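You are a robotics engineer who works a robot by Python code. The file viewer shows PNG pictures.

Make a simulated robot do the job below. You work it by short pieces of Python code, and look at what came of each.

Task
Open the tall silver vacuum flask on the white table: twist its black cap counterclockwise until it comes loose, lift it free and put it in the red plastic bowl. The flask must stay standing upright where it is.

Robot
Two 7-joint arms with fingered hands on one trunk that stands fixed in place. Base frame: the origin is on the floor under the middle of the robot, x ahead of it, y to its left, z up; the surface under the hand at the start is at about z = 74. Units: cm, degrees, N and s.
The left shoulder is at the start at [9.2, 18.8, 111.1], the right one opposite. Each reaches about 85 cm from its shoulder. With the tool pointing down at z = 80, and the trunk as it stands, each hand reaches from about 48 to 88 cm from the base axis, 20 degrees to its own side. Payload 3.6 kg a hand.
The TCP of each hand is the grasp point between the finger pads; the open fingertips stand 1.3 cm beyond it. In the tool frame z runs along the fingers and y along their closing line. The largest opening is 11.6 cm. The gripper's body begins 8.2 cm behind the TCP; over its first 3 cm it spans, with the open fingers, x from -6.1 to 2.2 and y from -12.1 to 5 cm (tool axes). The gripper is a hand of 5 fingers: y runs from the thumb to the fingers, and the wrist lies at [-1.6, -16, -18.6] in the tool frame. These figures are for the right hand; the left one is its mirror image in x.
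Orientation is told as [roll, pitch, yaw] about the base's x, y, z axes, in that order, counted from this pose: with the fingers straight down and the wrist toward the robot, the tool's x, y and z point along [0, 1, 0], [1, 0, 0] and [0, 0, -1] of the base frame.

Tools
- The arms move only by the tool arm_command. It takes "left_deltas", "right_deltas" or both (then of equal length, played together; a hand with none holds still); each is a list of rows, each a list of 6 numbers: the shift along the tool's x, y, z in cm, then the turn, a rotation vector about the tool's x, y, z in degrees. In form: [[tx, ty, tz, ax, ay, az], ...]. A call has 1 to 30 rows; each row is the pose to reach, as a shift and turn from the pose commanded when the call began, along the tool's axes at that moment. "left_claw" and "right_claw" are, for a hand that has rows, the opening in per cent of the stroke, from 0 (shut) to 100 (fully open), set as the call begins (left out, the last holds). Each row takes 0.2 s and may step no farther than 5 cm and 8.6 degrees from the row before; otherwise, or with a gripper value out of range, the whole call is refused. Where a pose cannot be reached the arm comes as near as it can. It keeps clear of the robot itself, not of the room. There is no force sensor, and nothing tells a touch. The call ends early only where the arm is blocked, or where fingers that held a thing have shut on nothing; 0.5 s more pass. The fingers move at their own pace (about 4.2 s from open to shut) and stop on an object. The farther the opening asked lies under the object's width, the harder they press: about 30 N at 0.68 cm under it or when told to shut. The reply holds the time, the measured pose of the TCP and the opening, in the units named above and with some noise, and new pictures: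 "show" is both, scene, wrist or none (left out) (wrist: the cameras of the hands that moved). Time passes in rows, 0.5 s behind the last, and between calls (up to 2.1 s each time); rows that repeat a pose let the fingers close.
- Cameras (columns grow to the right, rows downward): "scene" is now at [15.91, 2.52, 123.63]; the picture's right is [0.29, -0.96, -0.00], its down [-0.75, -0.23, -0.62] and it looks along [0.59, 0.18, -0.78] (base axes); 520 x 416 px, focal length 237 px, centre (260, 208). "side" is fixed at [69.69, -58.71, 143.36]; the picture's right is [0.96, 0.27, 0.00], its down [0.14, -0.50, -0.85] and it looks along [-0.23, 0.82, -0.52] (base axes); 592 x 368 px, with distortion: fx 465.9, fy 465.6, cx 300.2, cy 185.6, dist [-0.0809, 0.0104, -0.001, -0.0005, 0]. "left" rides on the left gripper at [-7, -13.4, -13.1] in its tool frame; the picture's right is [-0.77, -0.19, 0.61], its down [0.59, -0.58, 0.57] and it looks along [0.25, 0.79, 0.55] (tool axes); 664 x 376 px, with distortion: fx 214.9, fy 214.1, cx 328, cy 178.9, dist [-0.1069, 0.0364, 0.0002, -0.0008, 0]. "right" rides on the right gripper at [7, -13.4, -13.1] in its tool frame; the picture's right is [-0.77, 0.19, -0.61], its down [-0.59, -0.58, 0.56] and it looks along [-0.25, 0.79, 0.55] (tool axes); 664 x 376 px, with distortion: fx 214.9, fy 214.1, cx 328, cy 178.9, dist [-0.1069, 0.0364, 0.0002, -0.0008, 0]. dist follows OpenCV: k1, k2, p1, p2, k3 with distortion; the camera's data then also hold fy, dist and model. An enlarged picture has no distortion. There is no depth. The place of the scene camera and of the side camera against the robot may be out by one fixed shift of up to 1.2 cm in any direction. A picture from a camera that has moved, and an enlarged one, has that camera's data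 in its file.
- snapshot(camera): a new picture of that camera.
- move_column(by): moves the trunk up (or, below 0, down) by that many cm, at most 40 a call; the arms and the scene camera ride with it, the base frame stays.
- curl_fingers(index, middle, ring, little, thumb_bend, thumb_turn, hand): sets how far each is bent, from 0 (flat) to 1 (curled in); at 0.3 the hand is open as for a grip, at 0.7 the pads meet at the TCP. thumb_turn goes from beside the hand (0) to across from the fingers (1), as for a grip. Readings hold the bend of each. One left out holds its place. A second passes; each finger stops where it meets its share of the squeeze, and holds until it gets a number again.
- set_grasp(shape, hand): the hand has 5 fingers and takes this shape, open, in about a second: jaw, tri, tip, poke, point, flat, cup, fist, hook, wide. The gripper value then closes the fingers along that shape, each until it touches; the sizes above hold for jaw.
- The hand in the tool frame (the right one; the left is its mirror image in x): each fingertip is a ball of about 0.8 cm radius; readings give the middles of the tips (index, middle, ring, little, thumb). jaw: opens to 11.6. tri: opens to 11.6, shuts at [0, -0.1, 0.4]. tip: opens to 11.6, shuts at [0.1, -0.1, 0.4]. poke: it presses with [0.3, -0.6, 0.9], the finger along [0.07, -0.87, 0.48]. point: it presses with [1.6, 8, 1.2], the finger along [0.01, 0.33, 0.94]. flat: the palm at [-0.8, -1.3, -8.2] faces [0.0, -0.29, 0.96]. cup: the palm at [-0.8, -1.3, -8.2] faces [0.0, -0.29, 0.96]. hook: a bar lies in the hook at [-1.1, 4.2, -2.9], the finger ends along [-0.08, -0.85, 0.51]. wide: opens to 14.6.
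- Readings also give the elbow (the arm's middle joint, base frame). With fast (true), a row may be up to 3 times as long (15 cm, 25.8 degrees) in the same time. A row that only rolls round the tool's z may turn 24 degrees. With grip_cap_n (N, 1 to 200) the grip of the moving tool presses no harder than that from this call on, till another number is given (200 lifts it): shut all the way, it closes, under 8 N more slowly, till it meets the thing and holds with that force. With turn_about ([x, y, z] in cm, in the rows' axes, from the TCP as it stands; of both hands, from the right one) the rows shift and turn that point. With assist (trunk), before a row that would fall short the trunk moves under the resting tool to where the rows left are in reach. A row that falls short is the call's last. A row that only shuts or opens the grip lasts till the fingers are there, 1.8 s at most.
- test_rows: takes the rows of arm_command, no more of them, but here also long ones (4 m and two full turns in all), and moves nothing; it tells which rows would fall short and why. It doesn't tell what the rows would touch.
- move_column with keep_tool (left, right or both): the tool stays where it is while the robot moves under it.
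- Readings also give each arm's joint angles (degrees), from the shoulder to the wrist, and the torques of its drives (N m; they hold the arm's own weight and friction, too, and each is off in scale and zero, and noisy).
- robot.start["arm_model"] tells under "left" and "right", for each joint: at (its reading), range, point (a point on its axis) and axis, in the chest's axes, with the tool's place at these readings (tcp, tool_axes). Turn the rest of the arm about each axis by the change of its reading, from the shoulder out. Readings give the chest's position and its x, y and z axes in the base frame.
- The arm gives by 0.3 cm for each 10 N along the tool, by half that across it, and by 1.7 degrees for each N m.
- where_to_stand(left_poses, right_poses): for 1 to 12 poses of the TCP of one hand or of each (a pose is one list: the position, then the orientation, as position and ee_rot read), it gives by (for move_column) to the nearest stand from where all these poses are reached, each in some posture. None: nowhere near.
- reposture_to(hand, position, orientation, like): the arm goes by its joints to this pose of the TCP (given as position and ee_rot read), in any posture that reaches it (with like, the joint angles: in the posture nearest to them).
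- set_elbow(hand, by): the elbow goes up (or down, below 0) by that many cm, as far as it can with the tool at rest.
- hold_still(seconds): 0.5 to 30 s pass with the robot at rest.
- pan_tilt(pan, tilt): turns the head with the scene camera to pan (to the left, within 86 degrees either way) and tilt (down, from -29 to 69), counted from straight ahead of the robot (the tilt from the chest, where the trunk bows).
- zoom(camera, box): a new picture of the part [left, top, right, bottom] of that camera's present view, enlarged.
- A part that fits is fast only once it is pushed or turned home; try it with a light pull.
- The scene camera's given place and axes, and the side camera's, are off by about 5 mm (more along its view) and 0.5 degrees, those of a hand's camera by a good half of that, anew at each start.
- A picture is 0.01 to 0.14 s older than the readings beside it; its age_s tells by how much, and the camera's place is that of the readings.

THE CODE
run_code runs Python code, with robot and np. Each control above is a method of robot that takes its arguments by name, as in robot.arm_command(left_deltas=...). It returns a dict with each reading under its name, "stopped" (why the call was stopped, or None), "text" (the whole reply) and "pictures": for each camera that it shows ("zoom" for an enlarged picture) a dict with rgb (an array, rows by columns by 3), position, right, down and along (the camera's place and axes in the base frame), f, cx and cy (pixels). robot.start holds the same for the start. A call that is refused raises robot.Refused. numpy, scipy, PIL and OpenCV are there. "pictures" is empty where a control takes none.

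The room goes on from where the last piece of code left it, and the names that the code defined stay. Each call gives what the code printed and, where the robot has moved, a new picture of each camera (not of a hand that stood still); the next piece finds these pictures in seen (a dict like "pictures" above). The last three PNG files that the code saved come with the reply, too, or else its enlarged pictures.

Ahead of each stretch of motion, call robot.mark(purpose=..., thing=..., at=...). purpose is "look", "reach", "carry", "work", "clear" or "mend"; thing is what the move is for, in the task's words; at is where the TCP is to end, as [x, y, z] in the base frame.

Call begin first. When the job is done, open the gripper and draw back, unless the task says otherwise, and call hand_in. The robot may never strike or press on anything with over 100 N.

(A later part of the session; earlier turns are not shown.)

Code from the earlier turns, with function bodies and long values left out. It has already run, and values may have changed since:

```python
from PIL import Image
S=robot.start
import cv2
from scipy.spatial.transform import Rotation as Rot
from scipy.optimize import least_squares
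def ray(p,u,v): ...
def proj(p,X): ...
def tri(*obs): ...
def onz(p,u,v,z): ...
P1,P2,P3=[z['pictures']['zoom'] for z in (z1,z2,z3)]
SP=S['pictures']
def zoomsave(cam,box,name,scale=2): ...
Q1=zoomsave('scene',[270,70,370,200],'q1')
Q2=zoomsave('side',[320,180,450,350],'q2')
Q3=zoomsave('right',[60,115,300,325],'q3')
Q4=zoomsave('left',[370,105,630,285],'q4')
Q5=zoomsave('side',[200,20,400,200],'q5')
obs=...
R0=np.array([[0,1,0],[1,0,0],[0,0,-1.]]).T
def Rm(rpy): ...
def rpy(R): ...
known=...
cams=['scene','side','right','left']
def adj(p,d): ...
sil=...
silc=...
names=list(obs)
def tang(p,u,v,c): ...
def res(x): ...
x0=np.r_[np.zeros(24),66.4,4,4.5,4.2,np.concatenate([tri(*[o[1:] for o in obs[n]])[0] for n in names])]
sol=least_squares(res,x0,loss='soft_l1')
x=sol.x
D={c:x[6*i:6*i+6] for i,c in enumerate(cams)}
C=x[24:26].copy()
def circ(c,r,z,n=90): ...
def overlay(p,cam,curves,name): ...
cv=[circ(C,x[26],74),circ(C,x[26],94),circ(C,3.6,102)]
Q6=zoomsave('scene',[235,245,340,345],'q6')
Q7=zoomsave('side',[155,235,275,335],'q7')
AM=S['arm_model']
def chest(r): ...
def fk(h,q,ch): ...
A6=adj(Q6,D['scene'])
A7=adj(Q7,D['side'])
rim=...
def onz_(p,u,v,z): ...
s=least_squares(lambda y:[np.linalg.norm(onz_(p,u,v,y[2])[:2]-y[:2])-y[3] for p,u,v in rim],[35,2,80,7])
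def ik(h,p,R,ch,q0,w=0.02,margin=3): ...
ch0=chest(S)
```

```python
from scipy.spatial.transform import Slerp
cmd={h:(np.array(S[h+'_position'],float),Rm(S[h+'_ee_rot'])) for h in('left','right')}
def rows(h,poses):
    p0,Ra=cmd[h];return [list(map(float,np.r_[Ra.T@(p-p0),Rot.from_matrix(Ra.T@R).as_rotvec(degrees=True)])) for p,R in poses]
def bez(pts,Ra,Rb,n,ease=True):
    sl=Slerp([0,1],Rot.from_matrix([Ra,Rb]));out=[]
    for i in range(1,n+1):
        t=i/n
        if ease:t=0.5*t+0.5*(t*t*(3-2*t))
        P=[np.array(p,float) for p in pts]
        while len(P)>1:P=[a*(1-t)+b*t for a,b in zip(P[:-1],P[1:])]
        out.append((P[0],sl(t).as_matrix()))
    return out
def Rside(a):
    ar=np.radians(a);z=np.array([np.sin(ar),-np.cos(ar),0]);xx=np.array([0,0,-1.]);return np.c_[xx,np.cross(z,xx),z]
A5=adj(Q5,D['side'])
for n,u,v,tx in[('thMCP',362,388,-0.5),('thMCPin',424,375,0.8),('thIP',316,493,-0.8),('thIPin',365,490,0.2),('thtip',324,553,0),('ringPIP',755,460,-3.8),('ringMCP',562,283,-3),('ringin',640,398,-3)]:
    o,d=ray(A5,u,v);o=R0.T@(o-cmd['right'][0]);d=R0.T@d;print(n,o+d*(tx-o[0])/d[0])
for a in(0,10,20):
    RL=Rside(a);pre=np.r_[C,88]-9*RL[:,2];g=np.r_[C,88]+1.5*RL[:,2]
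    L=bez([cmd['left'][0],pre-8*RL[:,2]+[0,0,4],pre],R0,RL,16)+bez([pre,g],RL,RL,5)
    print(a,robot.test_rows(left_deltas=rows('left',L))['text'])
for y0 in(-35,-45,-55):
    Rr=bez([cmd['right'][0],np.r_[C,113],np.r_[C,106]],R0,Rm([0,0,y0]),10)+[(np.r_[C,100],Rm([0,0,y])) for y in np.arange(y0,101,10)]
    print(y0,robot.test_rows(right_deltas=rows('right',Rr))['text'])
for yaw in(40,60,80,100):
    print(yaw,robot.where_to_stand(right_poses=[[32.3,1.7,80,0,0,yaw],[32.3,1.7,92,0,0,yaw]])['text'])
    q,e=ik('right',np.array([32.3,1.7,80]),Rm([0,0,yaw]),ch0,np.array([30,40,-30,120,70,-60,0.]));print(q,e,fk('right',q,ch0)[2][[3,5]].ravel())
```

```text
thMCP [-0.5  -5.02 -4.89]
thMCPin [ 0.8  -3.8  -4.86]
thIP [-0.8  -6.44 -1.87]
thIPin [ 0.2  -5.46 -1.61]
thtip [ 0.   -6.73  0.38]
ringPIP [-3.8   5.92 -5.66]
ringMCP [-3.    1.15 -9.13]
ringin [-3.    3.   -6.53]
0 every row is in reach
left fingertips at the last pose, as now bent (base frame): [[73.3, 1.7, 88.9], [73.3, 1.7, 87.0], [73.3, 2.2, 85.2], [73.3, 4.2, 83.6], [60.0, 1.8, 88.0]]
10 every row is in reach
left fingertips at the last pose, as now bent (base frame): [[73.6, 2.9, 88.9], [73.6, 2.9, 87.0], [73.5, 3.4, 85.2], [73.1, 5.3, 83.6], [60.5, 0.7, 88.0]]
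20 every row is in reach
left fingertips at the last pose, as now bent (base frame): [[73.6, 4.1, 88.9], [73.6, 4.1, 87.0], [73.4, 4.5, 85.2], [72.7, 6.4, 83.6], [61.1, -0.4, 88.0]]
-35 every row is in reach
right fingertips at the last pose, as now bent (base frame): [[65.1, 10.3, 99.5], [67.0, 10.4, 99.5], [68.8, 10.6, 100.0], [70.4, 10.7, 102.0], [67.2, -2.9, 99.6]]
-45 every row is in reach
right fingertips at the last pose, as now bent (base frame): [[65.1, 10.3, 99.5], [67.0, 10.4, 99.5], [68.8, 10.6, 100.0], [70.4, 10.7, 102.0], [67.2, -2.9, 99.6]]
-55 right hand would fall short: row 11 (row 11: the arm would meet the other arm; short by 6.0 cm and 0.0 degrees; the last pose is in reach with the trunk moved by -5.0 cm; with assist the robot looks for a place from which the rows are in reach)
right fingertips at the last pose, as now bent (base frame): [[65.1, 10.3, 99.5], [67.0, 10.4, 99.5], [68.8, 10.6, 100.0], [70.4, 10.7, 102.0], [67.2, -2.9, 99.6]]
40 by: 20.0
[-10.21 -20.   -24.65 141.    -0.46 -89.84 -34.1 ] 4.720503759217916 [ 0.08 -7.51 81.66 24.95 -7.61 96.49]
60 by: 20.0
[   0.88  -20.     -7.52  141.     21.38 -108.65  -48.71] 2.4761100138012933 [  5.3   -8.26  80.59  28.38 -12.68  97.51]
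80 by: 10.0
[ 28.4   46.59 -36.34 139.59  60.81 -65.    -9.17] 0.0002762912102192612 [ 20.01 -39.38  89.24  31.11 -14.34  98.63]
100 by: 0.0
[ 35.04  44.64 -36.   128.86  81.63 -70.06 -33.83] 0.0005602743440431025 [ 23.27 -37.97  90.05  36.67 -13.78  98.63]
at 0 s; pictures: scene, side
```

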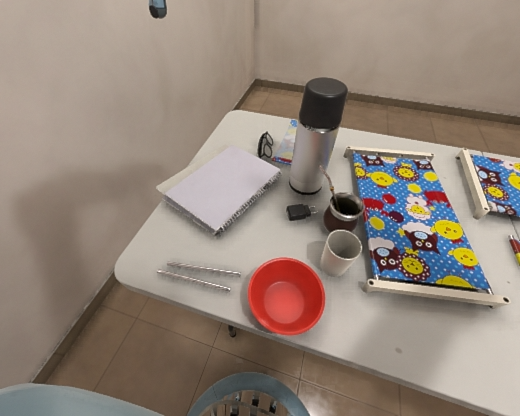

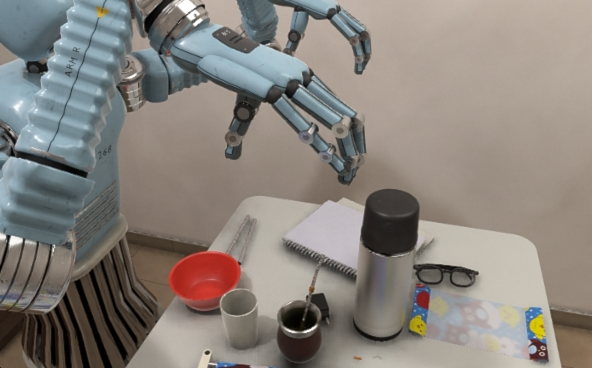

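```python
last=S
def brief(r,hands=('left','right')):
    print('t',r.get('clock'),'stopped',r['stopped'],'chest',r.get('chest position'))
    for h in hands:
        if h+'_position' not in r: continue
        e=Rot.from_matrix(Rm(r[h+'_ee_rot'])@cmd[h][1].T).as_rotvec(degrees=True)
        print(h,r[h+'_position'],r[h+'_ee_rot'],'err',np.array(r[h+'_position'])-cmd[h][0],e,'gap',r[h+'_finger_gap'],'bend',r[h+'_bend'])
        print('   tips',r[h+'_fingertips']);print('   q',r[h+'_joint angles'],'tau',r[h+'_joint torques'],'elbow',r[h+'_elbow'])
def go(left=None,right=None,**kw):
    global last
    a={}
    if left:a['left_deltas']=rows('left',left)
    if right:a['right_deltas']=rows('right',right)
    r=robot.arm_command(**a,**kw)
    if left:cmd['left']=left[-1]
    if right:cmd['right']=right[-1]
    last=r;brief(r)
    if r['stopped'] or 'short' in r['text']:print(r['text'])
    return r
def test(left=None,right=None):
    a={}
    if left:a['left_deltas']=rows('left',left)
    if right:a['right_deltas']=rows('right',right)
    t=robot.test_rows(**a)['text'];print(t);return t.startswith('every row is in reach')
RL=Rside(10);ZL=87.5;pre=np.r_[C,ZL]-7*RL[:,2]
L=bez([cmd['left'][0],pre-11*RL[:,2]+[0,0,3],pre],R0,RL,15)
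Rr=bez([cmd['right'][0],np.r_[C+[-1,-3],116],np.r_[C,105.5]],R0,Rm([0,0,-40]),15)
if test(L,Rr):
    robot.mark(purpose='reach',thing='black cap',at=[*map(float,C),105.5])
    r=robot.set_grasp(shape='tri',hand='right');brief(r,('right',))
    robot.mark(purpose='reach',thing='silver vacuum flask and its black cap',at=list(map(float,pre)))
    r=go(L,Rr,left_claw=100,right_claw=100)
```

```text
every row is in reach
left fingertips at the last pose, as now bent (base frame): [[72.1, 11.2, 88.4], [72.1, 11.2, 86.5], [72.0, 11.7, 84.7], [71.6, 13.7, 83.1], [59.0, 9.0, 87.5]]
right fingertips at the last pose, as now bent (base frame): [[72.2, 0.2, 105.0], [71.0, -1.2, 105.0], [69.8, -2.6, 105.5], [68.8, -3.9, 107.5], [61.4, 8.1, 105.1]]
t 0.9 stopped None chest [4.97, -0.04, 110.19]
right [56.22, -16.25, 118.48] [0.0, 0.0, -0.1] err [-0.01 -0.03  0.  ] [ 0.   0.  -0.1] gap 10.69 bend [0.3, 0.3, 0.93, 0.92, 0.36, 0.98]
   tips [[0.99, 6.55, 0.51], [-0.98, 6.6, 0.46], [-2.62, -2.5, -4.76], [-3.85, -2.78, -5.09], [-0.07, -6.7, 0.46]]
   q [89.5, 56.3, -18.6, 107.6, 60.1, -115.2, 48.2] tau [18.29, 6.77, 6.58, 0.16, -1.23, 1.05, 0.09] elbow [34.85, -36.01, 115.18]
t 4.4 stopped None chest [5.05, 0.06, 110.31]
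left [65.57, 10.39, 87.48] [-89.9, 0.1, 10.3] err [ 0.06 -0.21 -0.02] [0.08 0.12 0.3 ] gap 11.61 bend [0.3, 0.3, 0.3, 0.3, 0.3, 0.98]
   tips [[-0.92, 6.57, 0.47], [1.0, 6.57, 0.56], [2.81, 6.57, 0.09], [4.32, 6.68, -2.01], [-0.02, -6.66, 0.47]]
   q [22.7, 21.8, -2.3, 91.5, 84.2, -25.6, 30.9] tau [12.43, 4.16, 3.15, 6.35, 0.39, 0.92, -0.13] elbow [18.0, 29.66, 82.29]
right [66.47, 3.81, 105.47] [0.0, -0.3, -39.9] err [-0.26  0.1  -0.03] [-0.19 -0.23  0.1 ] gap 11.56 bend [0.3, 0.3, 0.95, 0.96, 0.3, 0.98]
   tips [[0.99, 6.55, 0.51], [-0.98, 6.6, 0.46], [-2.59, -2.74, -4.98], [-3.74, -2.92, -6.01], [-0.07, -6.7, 0.46]]
   q [114.2, 17.9, -72.4, 59.1, 53.2, -106.8, 95.3] tau [22.53, 9.62, 6.42, -0.25, -1.89, 0.09, 0.17] elbow [39.01, -12.17, 119.68]
at 4 s; pictures: scene, right, left, side
```

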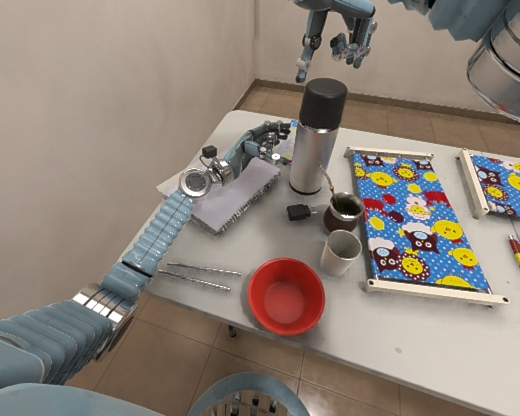

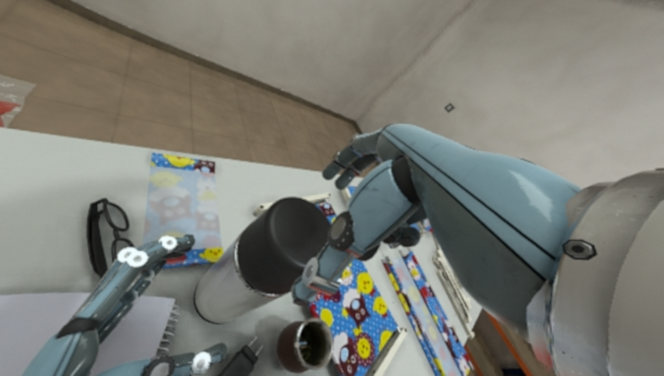

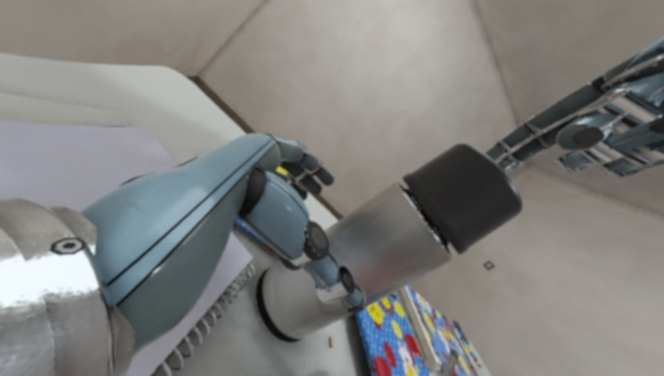

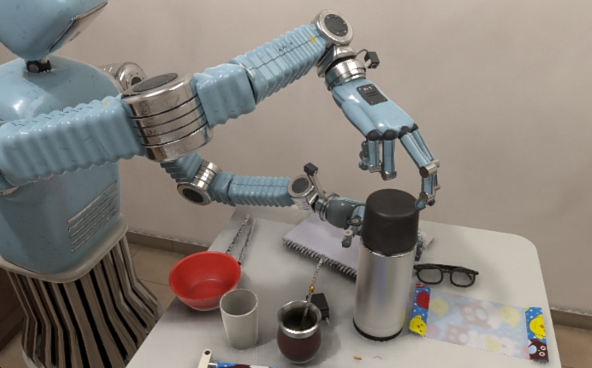

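```python
G1=zoomsave('right',[120,150,400,376],'g1');G2=zoomsave('left',[230,110,560,360],'g2')
cv=[circ(C,4.75,74),circ(C,4.75,94.1),circ(C,4.65,95),circ(C,4.3,100.8),circ(C,3.5,101.7)]
overlay(G1,None,cv,'g1');overlay(G2,None,cv,'g2')
G3=zoomsave('side',[140,130,460,330],'g3')
g=np.r_[C,ZL]+1.0*RL[:,2]
ch=chest(last);q=np.array(last['left_joint angles']);print(fk('left',q,ch))
q2,e=ik('left',g,RL,ch,q);print(q2,fk('left',q2,ch)[2])
```

```text
(array([65.56, 10.57, 87.59]), array([[-0.  ,  0.98,  0.18],
       [-0.  ,  0.18, -0.98],
       [-1.  , -0.  ,  0.  ]]), array([[  6.97,  12.51, 109.99],
       [  7.76,  19.27, 110.01],
       [ 10.  ,  22.53, 101.52],
       [ 18.02,  29.69,  82.29],
       [ 27.66,  29.22,  81.69],
       [ 46.5 ,  26.08,  86.  ],
       [ 51.18,  23.18,  86.  ]]))
[ 26.64  11.6   -4.84  89.54  67.86 -23.93  37.91] [[  6.97  12.51 109.99]
 [  7.9   19.25 110.04]
 [ 10.66  20.84 101.24]
 [ 19.85  23.92  81.45]
 [ 29.39  22.45  81.  ]
 [ 47.89  18.29  85.88]
 [ 52.56  15.37  85.88]]
at 4 s; pictures: g1.png, g2.png, g3.png
```

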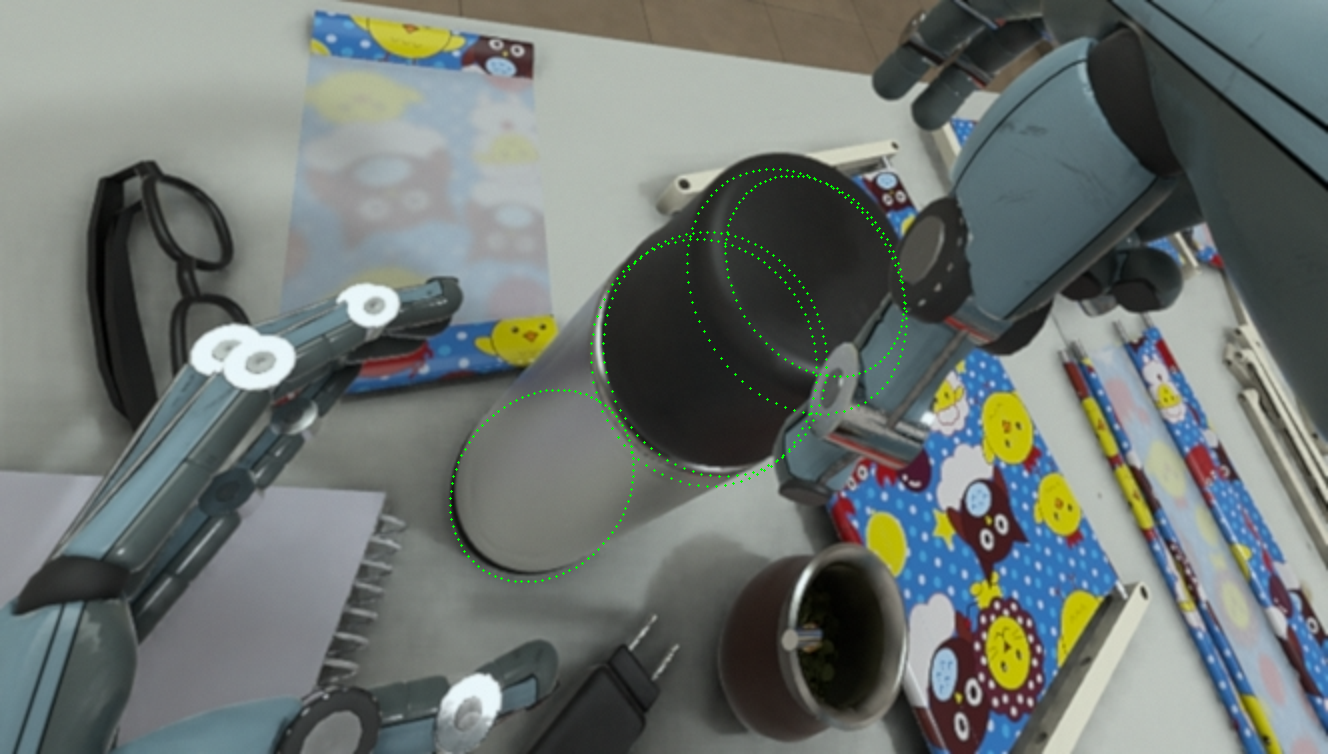

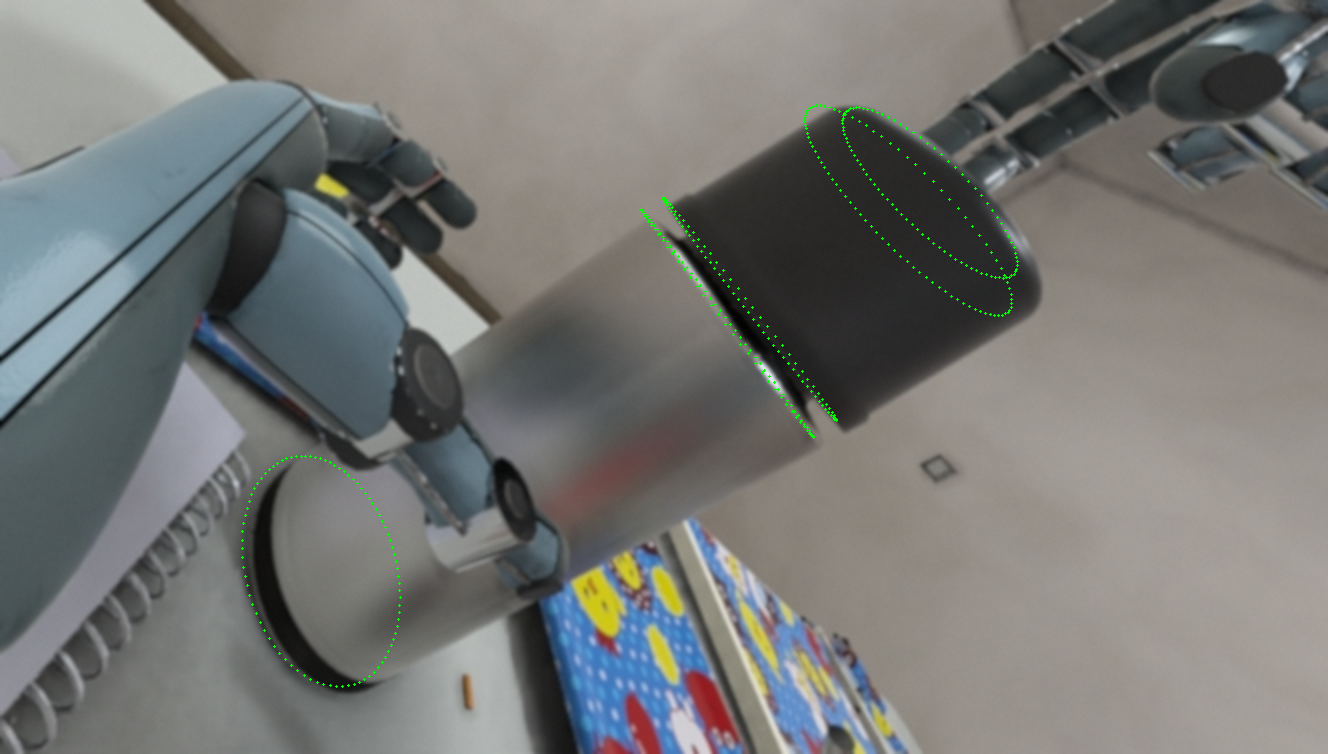

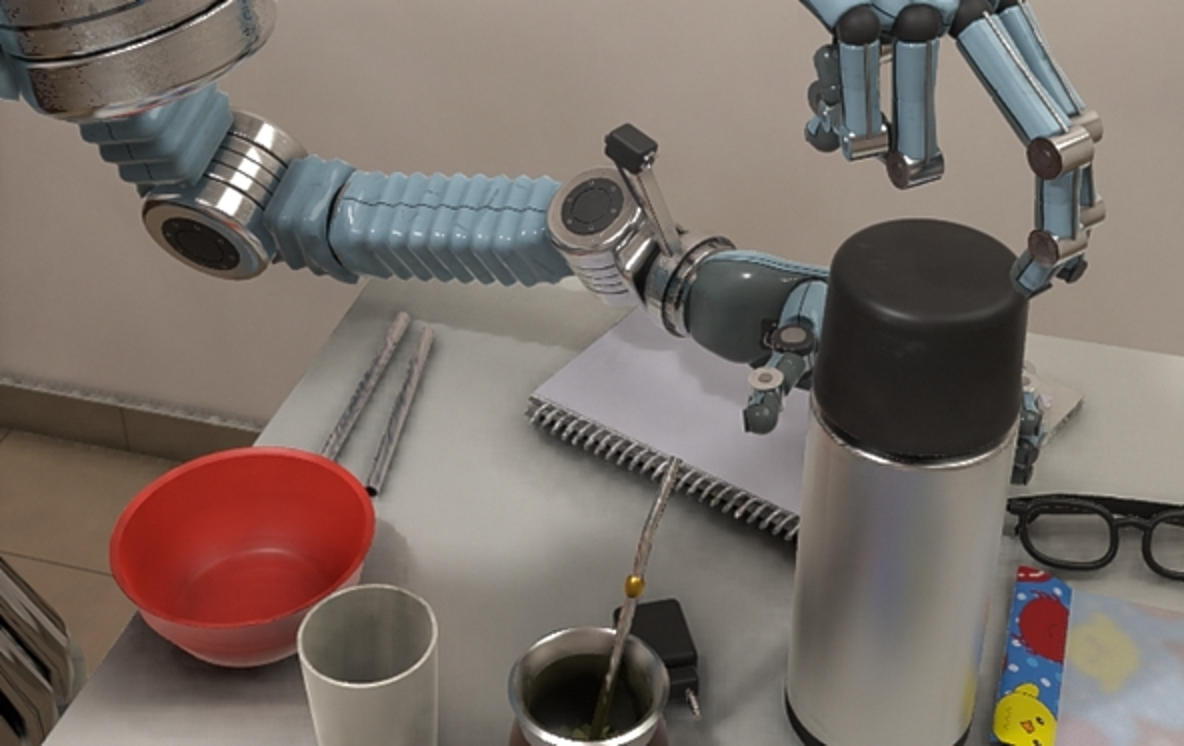

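```python
o,d=ray(adj(G3,D['side']),905,189);p,R=cmd['right'];o=R.T@(o-p);d=R.T@d;print('ring knuckle',o+d*(-3.7-o[0])/d[0])
CL=C+[-0.1,0];CR=C+[0.15,0];ZL=88.3;ZR=100.3
g=np.r_[CL,ZL]+1.0*RL[:,2]
L=bez([cmd['left'][0],g],RL,RL,6)
Rr=bez([cmd['right'][0],np.r_[CR,ZR]],cmd['right'][1],Rm([0,0,-40]),6)
if test(L,Rr):
    robot.mark(purpose='reach',thing='silver vacuum flask and its black cap',at=list(map(float,g)))
    r=go(L,Rr)
    if not r['stopped']:
        r=go([L[-1]]*2,left_claw=0)
```

```text
ring knuckle [-3.7   1.56 -2.13]
every row is in reach
left fingertips at the last pose, as now bent (base frame): [[73.4, 3.4, 89.2], [73.4, 3.4, 87.3], [73.3, 3.9, 85.5], [72.9, 5.8, 83.9], [60.3, 1.2, 88.3]]
right fingertips at the last pose, as now bent (base frame): [[72.4, 0.3, 99.8], [71.1, -1.2, 99.8], [63.0, 3.5, 105.4], [62.1, 2.8, 106.3], [61.6, 8.1, 99.9]]
t 6.1 stopped None chest [5.07, 0.04, 110.26]
left [66.98, 2.69, 88.26] [-89.9, 0.1, 10.2] err [ 0.18 -0.03 -0.04] [0.08 0.12 0.2 ] gap 11.61 bend [0.3, 0.3, 0.3, 0.3, 0.3, 0.98]
   tips [[-0.92, 6.57, 0.47], [1.0, 6.57, 0.56], [2.81, 6.57, 0.09], [4.32, 6.68, -2.01], [-0.02, -6.66, 0.47]]
   q [27.2, 13.3, -6.3, 90.8, 64.4, -23.1, 43.6] tau [12.5, 2.25, 2.08, 7.16, 0.21, 1.18, -0.16] elbow [20.12, 24.48, 81.68]
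right [66.88, 3.75, 100.23] [0.0, -0.3, -39.8] err [ 0.    0.04 -0.07] [-0.19 -0.23  0.2 ] gap 11.56 bend [0.3, 0.3, 0.95, 0.96, 0.3, 0.98]
   tips [[0.99, 6.55, 0.51], [-0.98, 6.6, 0.46], [-2.59, -2.74, -4.98], [-3.74, -2.92, -6.01], [-0.07, -6.7, 0.46]]
   q [109.9, 17.7, -75.6, 62.2, 52.3, -104.2, 100.0] tau [22.8, 9.38, 6.48, 0.02, -1.76, 0.01, 0.22] elbow [39.62, -12.92, 117.13]
t 7.9 stopped None chest [5.04, 0.03, 110.27]
left [66.88, 2.82, 88.15] [-89.9, 0.0, 10.2] err [ 0.08  0.1  -0.15] [0.1  0.02 0.2 ] gap 9.33 bend [0.4, 0.39, 0.39, 0.42, 0.36, 0.99]
   tips [[-0.8, 5.25, 0.51], [1.0, 5.27, 0.52], [2.77, 5.45, -0.08], [4.41, 5.22, -1.68], [0.02, -5.41, 0.64]]
   q [27.0, 13.4, -6.4, 91.0, 64.6, -23.0, 43.3] tau [13.71, 2.74, 2.27, 6.09, 0.28, 1.68, -0.1] elbow [20.22, 24.64, 81.58]
right [66.85, 3.74, 100.25] [0.0, -0.3, -39.8] err [-0.03  0.03 -0.05] [-0.19 -0.23  0.2 ] gap 11.56 bend [0.3, 0.3, 0.95, 0.96, 0.3, 0.98]
   tips [[0.99, 6.55, 0.51], [-0.98, 6.6, 0.46], [-2.59, -2.74, -4.98], [-3.74, -2.92, -6.01], [-0.07, -6.7, 0.46]]
   q [109.9, 17.7, -75.5, 62.2, 52.4, -104.2, 100.0] tau [23.07, 8.83, 6.53, -0.22, -1.74, 0.02, 0.12] elbow [39.62, -12.92, 117.13]
at 8 s; pictures: scene, right, left, side
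```

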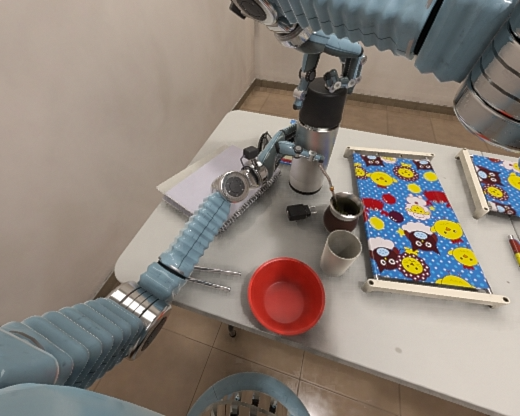

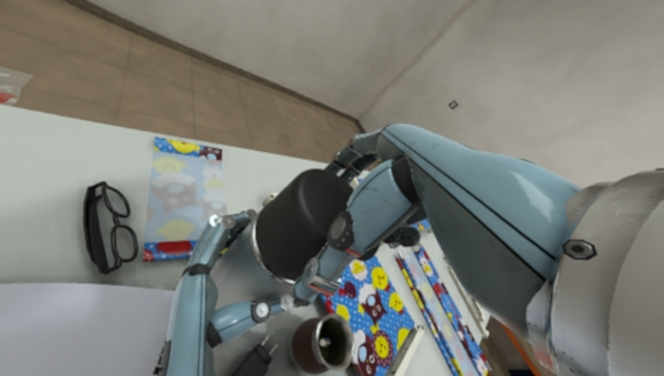

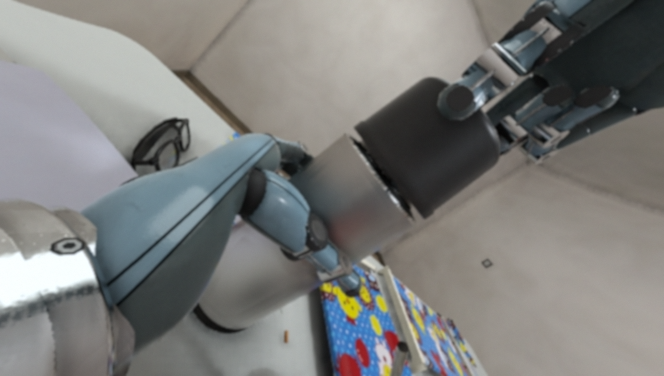

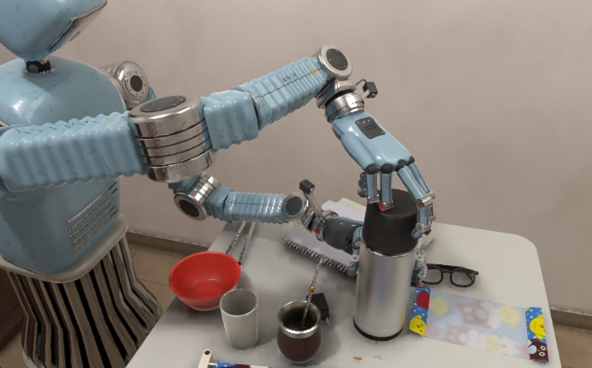

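```python
H1=zoomsave('side',[320,180,450,350],'h1');H2=zoomsave('left',[300,40,560,240],'h2');H3=zoomsave('scene',[270,70,370,200],'h3')
overlay(H1,'side',cv,'h1');overlay(H2,None,cv,'h2');overlay(H3,'scene',cv,'h3')
```

```text
at 8 s; pictures: h1.png, h2.png, h3.png
```

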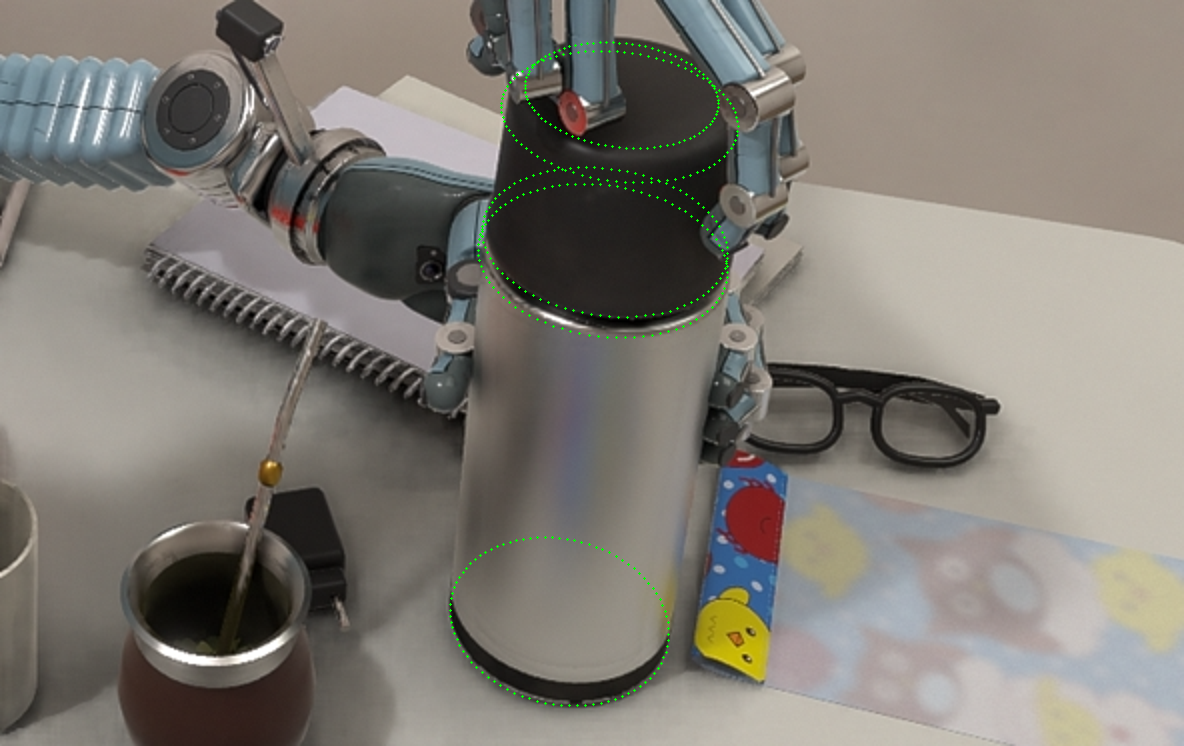

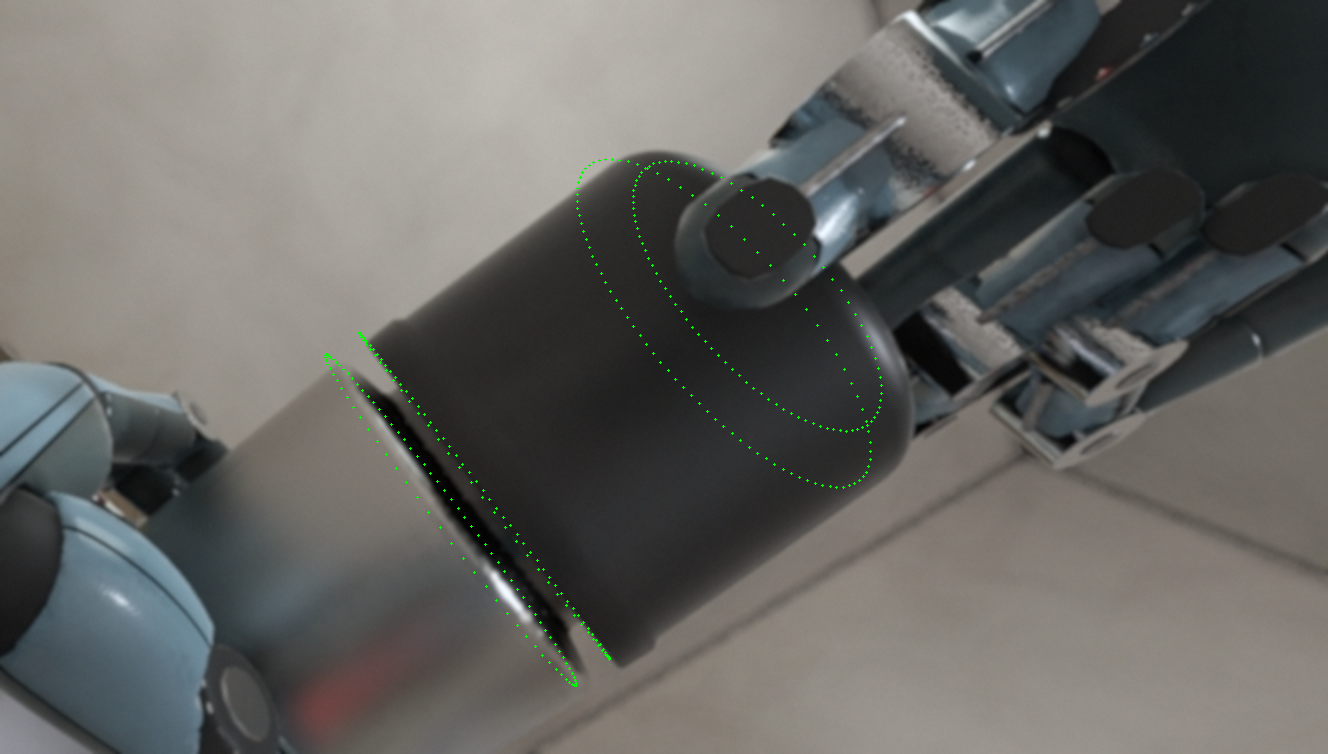

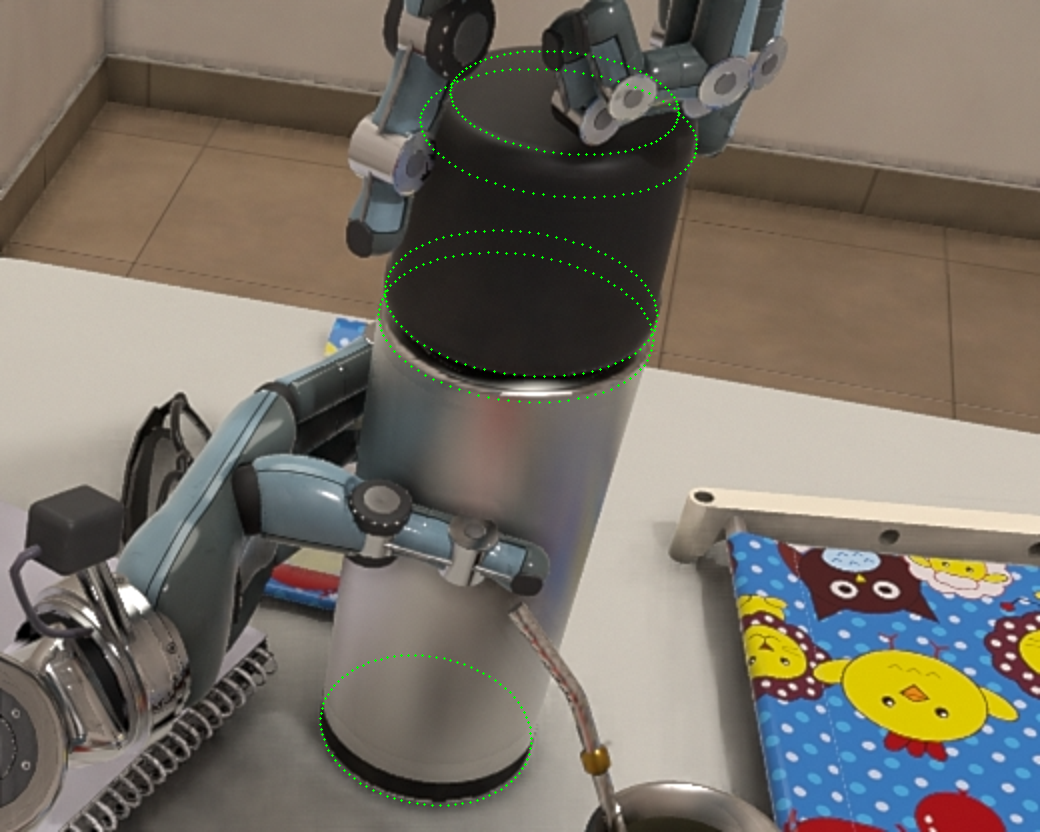

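```python
robot.mark(purpose='reach',thing='black cap',at=[*map(float,CR),ZR])
r=go(right=[cmd['right']]*2,right_claw=0)
def look():
    global H1,H2,H3
    H1=zoomsave('side',[320,180,450,350],'h1');H2=zoomsave('left',[300,40,560,240],'h2');H3=zoomsave('scene',[270,70,370,200],'h3')
look();ref=(H1,H2,H3)
test(right=[(np.r_[CR,ZR],Rm([0,0,y])) for y in np.arange(-32,81,8)])
```

```text
t 10.2 stopped None chest [5.02, 0.03, 110.27]
left [66.9, 2.83, 88.15] [-89.8, -0.1, 10.1] err [ 0.1   0.11 -0.15] [ 0.21 -0.06  0.1 ] gap 9.32 bend [0.4, 0.39, 0.39, 0.42, 0.37, 0.98]
   tips [[-0.8, 5.25, 0.51], [1.0, 5.27, 0.52], [2.77, 5.45, -0.08], [4.31, 5.29, -1.69], [-0.01, -5.55, 0.67]]
   q [27.0, 13.4, -6.3, 90.9, 64.4, -23.0, 43.3] tau [13.37, 1.66, 2.63, 6.41, 0.2, 1.54, 0.03] elbow [20.18, 24.83, 81.71]
right [66.77, 3.67, 100.32] [0.1, -0.4, -39.8] err [-0.11 -0.04  0.02] [-0.18 -0.37  0.2 ] gap 9.47 bend [0.38, 0.39, 1.0, 1.0, 0.37, 0.99]
   tips [[1.0, 5.35, 0.6], [-1.01, 5.35, 0.49], [-2.49, -2.81, -6.14], [-3.7, -2.87, -6.91], [-0.07, -5.37, 0.56]]
   q [110.0, 17.7, -75.6, 62.1, 52.4, -104.3, 100.1] tau [21.92, 7.92, 6.06, -0.19, -1.27, 0.12, 0.15] elbow [39.62, -12.92, 117.13]
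every row is in reach
right fingertips at the last pose, as now bent (base frame): [[66.7, 9.3, 99.8], [68.6, 8.8, 99.8], [68.7, 0.6, 106.4], [69.9, 0.3, 107.2], [65.9, -1.6, 99.7]]
at 10 s; pictures: scene, right, side, h1.png, h2.png, h3.png
```

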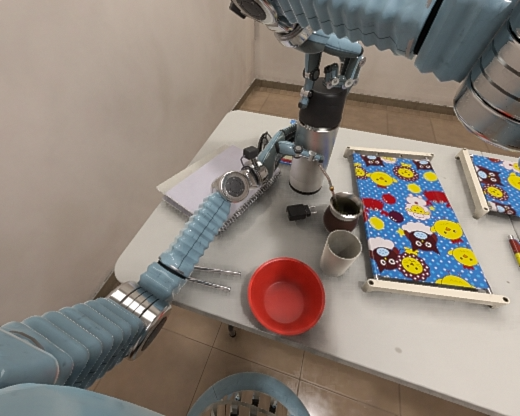

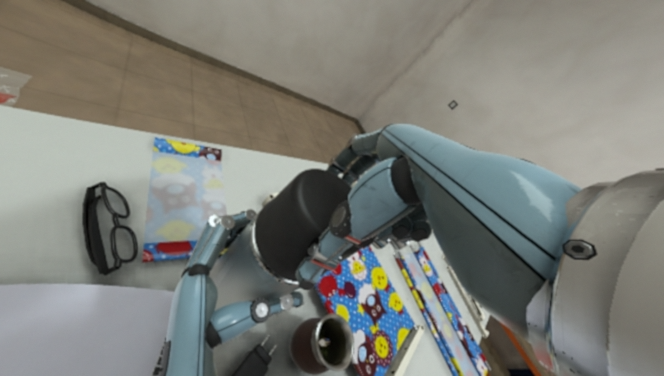

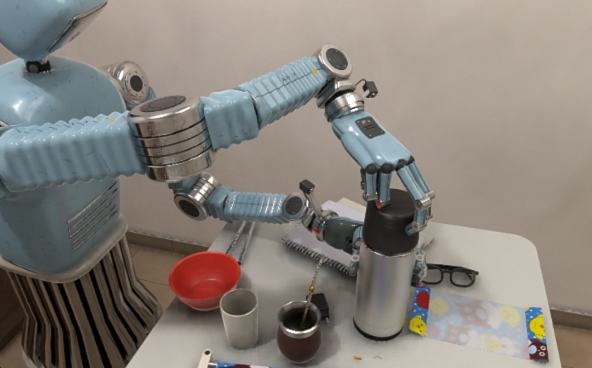

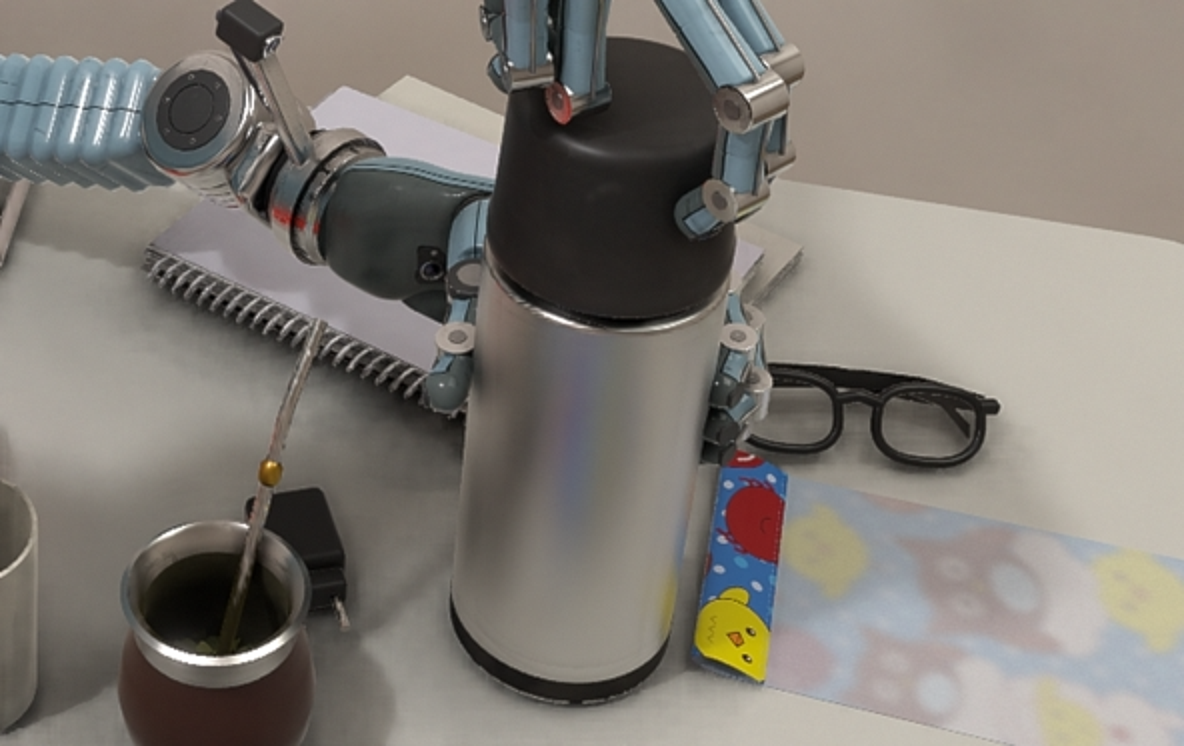

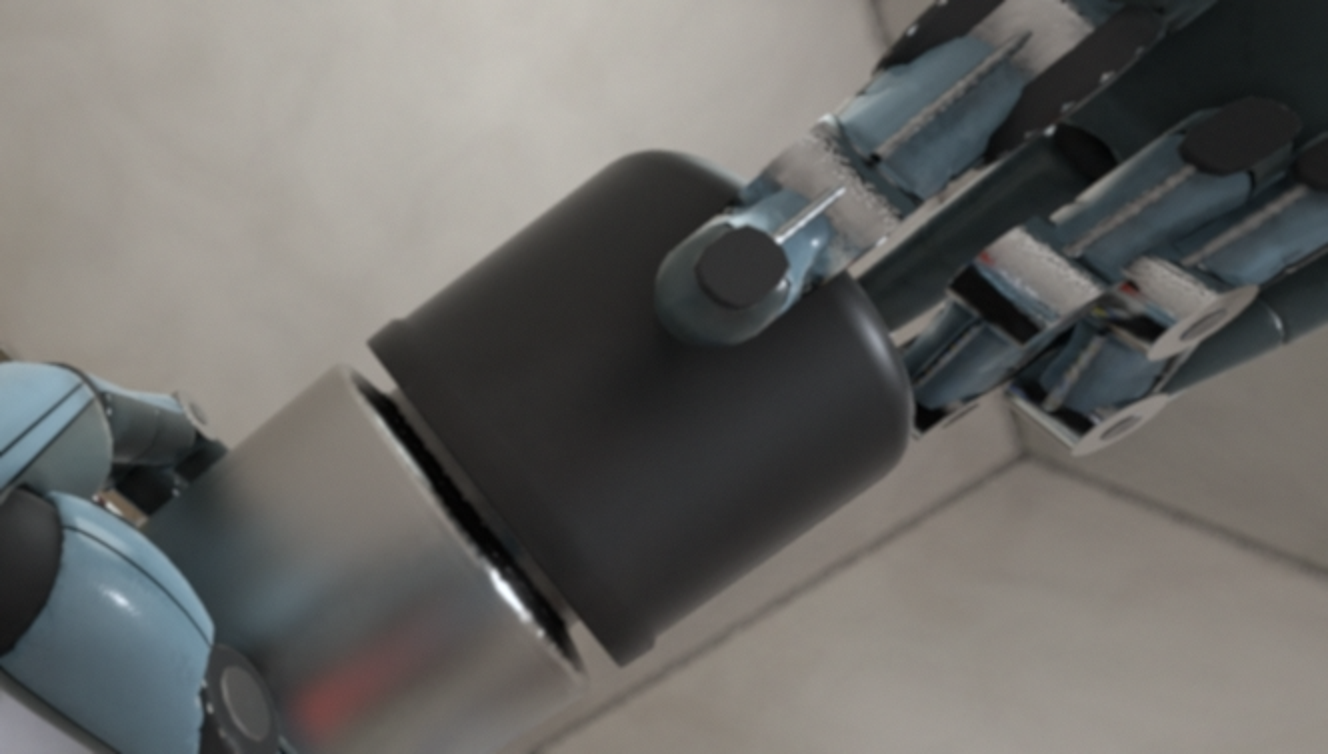

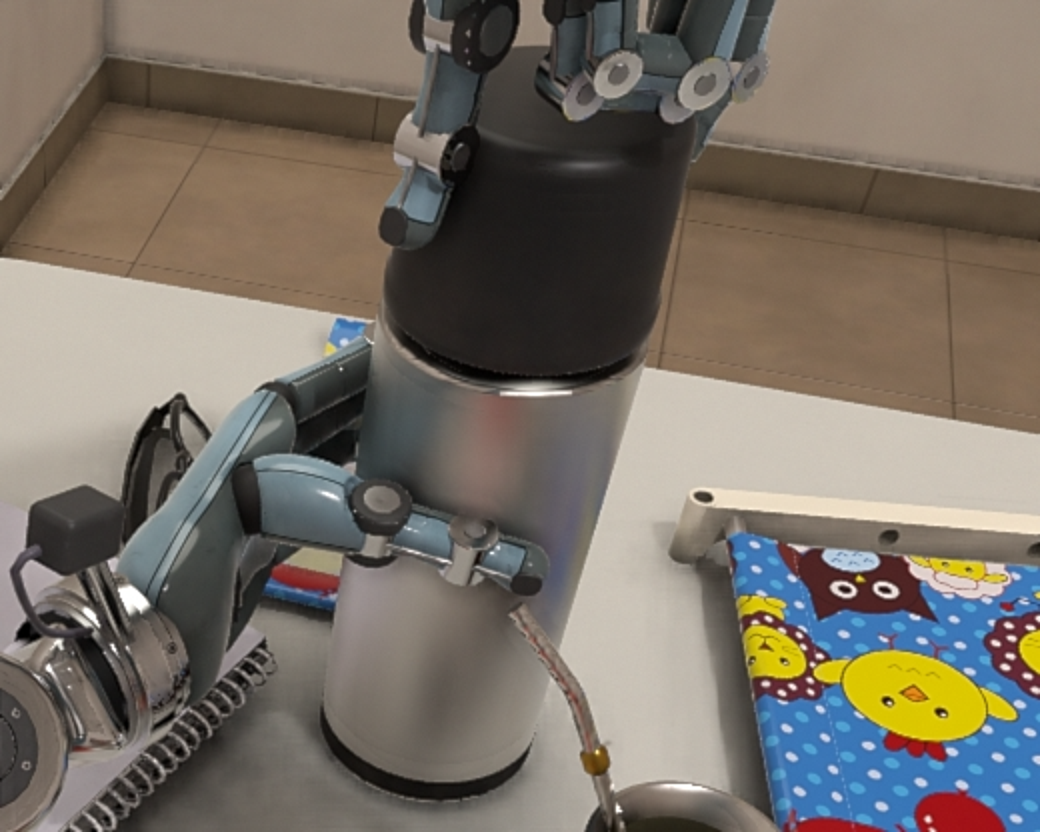

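```python
CR=C+[0.1,0]
robot.mark(purpose='work',thing='black cap',at=[*map(float,CR),ZR+0.15])
ys=np.r_[-36,-30,np.arange(-22,75,8),80]
r=go(right=[(np.r_[CR,ZR+0.15*(y+40)/120],Rm([0,0,y])) for y in ys])
look()
```

```text
t 14.0 stopped None chest [5.01, 0.01, 110.06]
left [66.91, 2.92, 88.24] [-90.0, -0.4, 10.8] err [ 0.11  0.2  -0.06] [ 0.07 -0.39  0.8 ] gap 9.27 bend [0.4, 0.39, 0.39, 0.42, 0.37, 0.99]
   tips [[-0.82, 5.16, 0.46], [0.97, 5.17, 0.44], [2.77, 5.45, -0.08], [4.31, 5.29, -1.69], [0.11, -5.79, 0.63]]
   q [26.7, 13.1, -6.1, 91.4, 63.9, -22.7, 43.5] tau [14.2, 1.74, 0.89, 5.32, 0.18, 0.98, -0.04] elbow [19.9, 24.71, 81.47]
right [67.0, 3.58, 100.45] [-0.4, 0.2, 79.8] err [ 0.17 -0.13  0.  ] [-0.27 -0.36 -0.2 ] gap 9.52 bend [0.38, 0.38, 1.0, 1.0, 0.37, 0.99]
   tips [[0.9, 5.38, 0.57], [-0.97, 5.38, 0.5], [-2.56, -2.55, -6.43], [-3.8, -2.72, -7.11], [-0.1, -5.4, 0.46]]
   q [94.5, 34.7, -52.0, 48.0, 111.8, -72.4, -50.0] tau [25.75, 2.48, 7.99, 4.71, 3.5, 0.45, 0.22] elbow [40.14, -24.2, 112.92]
at 14 s; pictures: scene, right, side, h1.png, h2.png, h3.png
```

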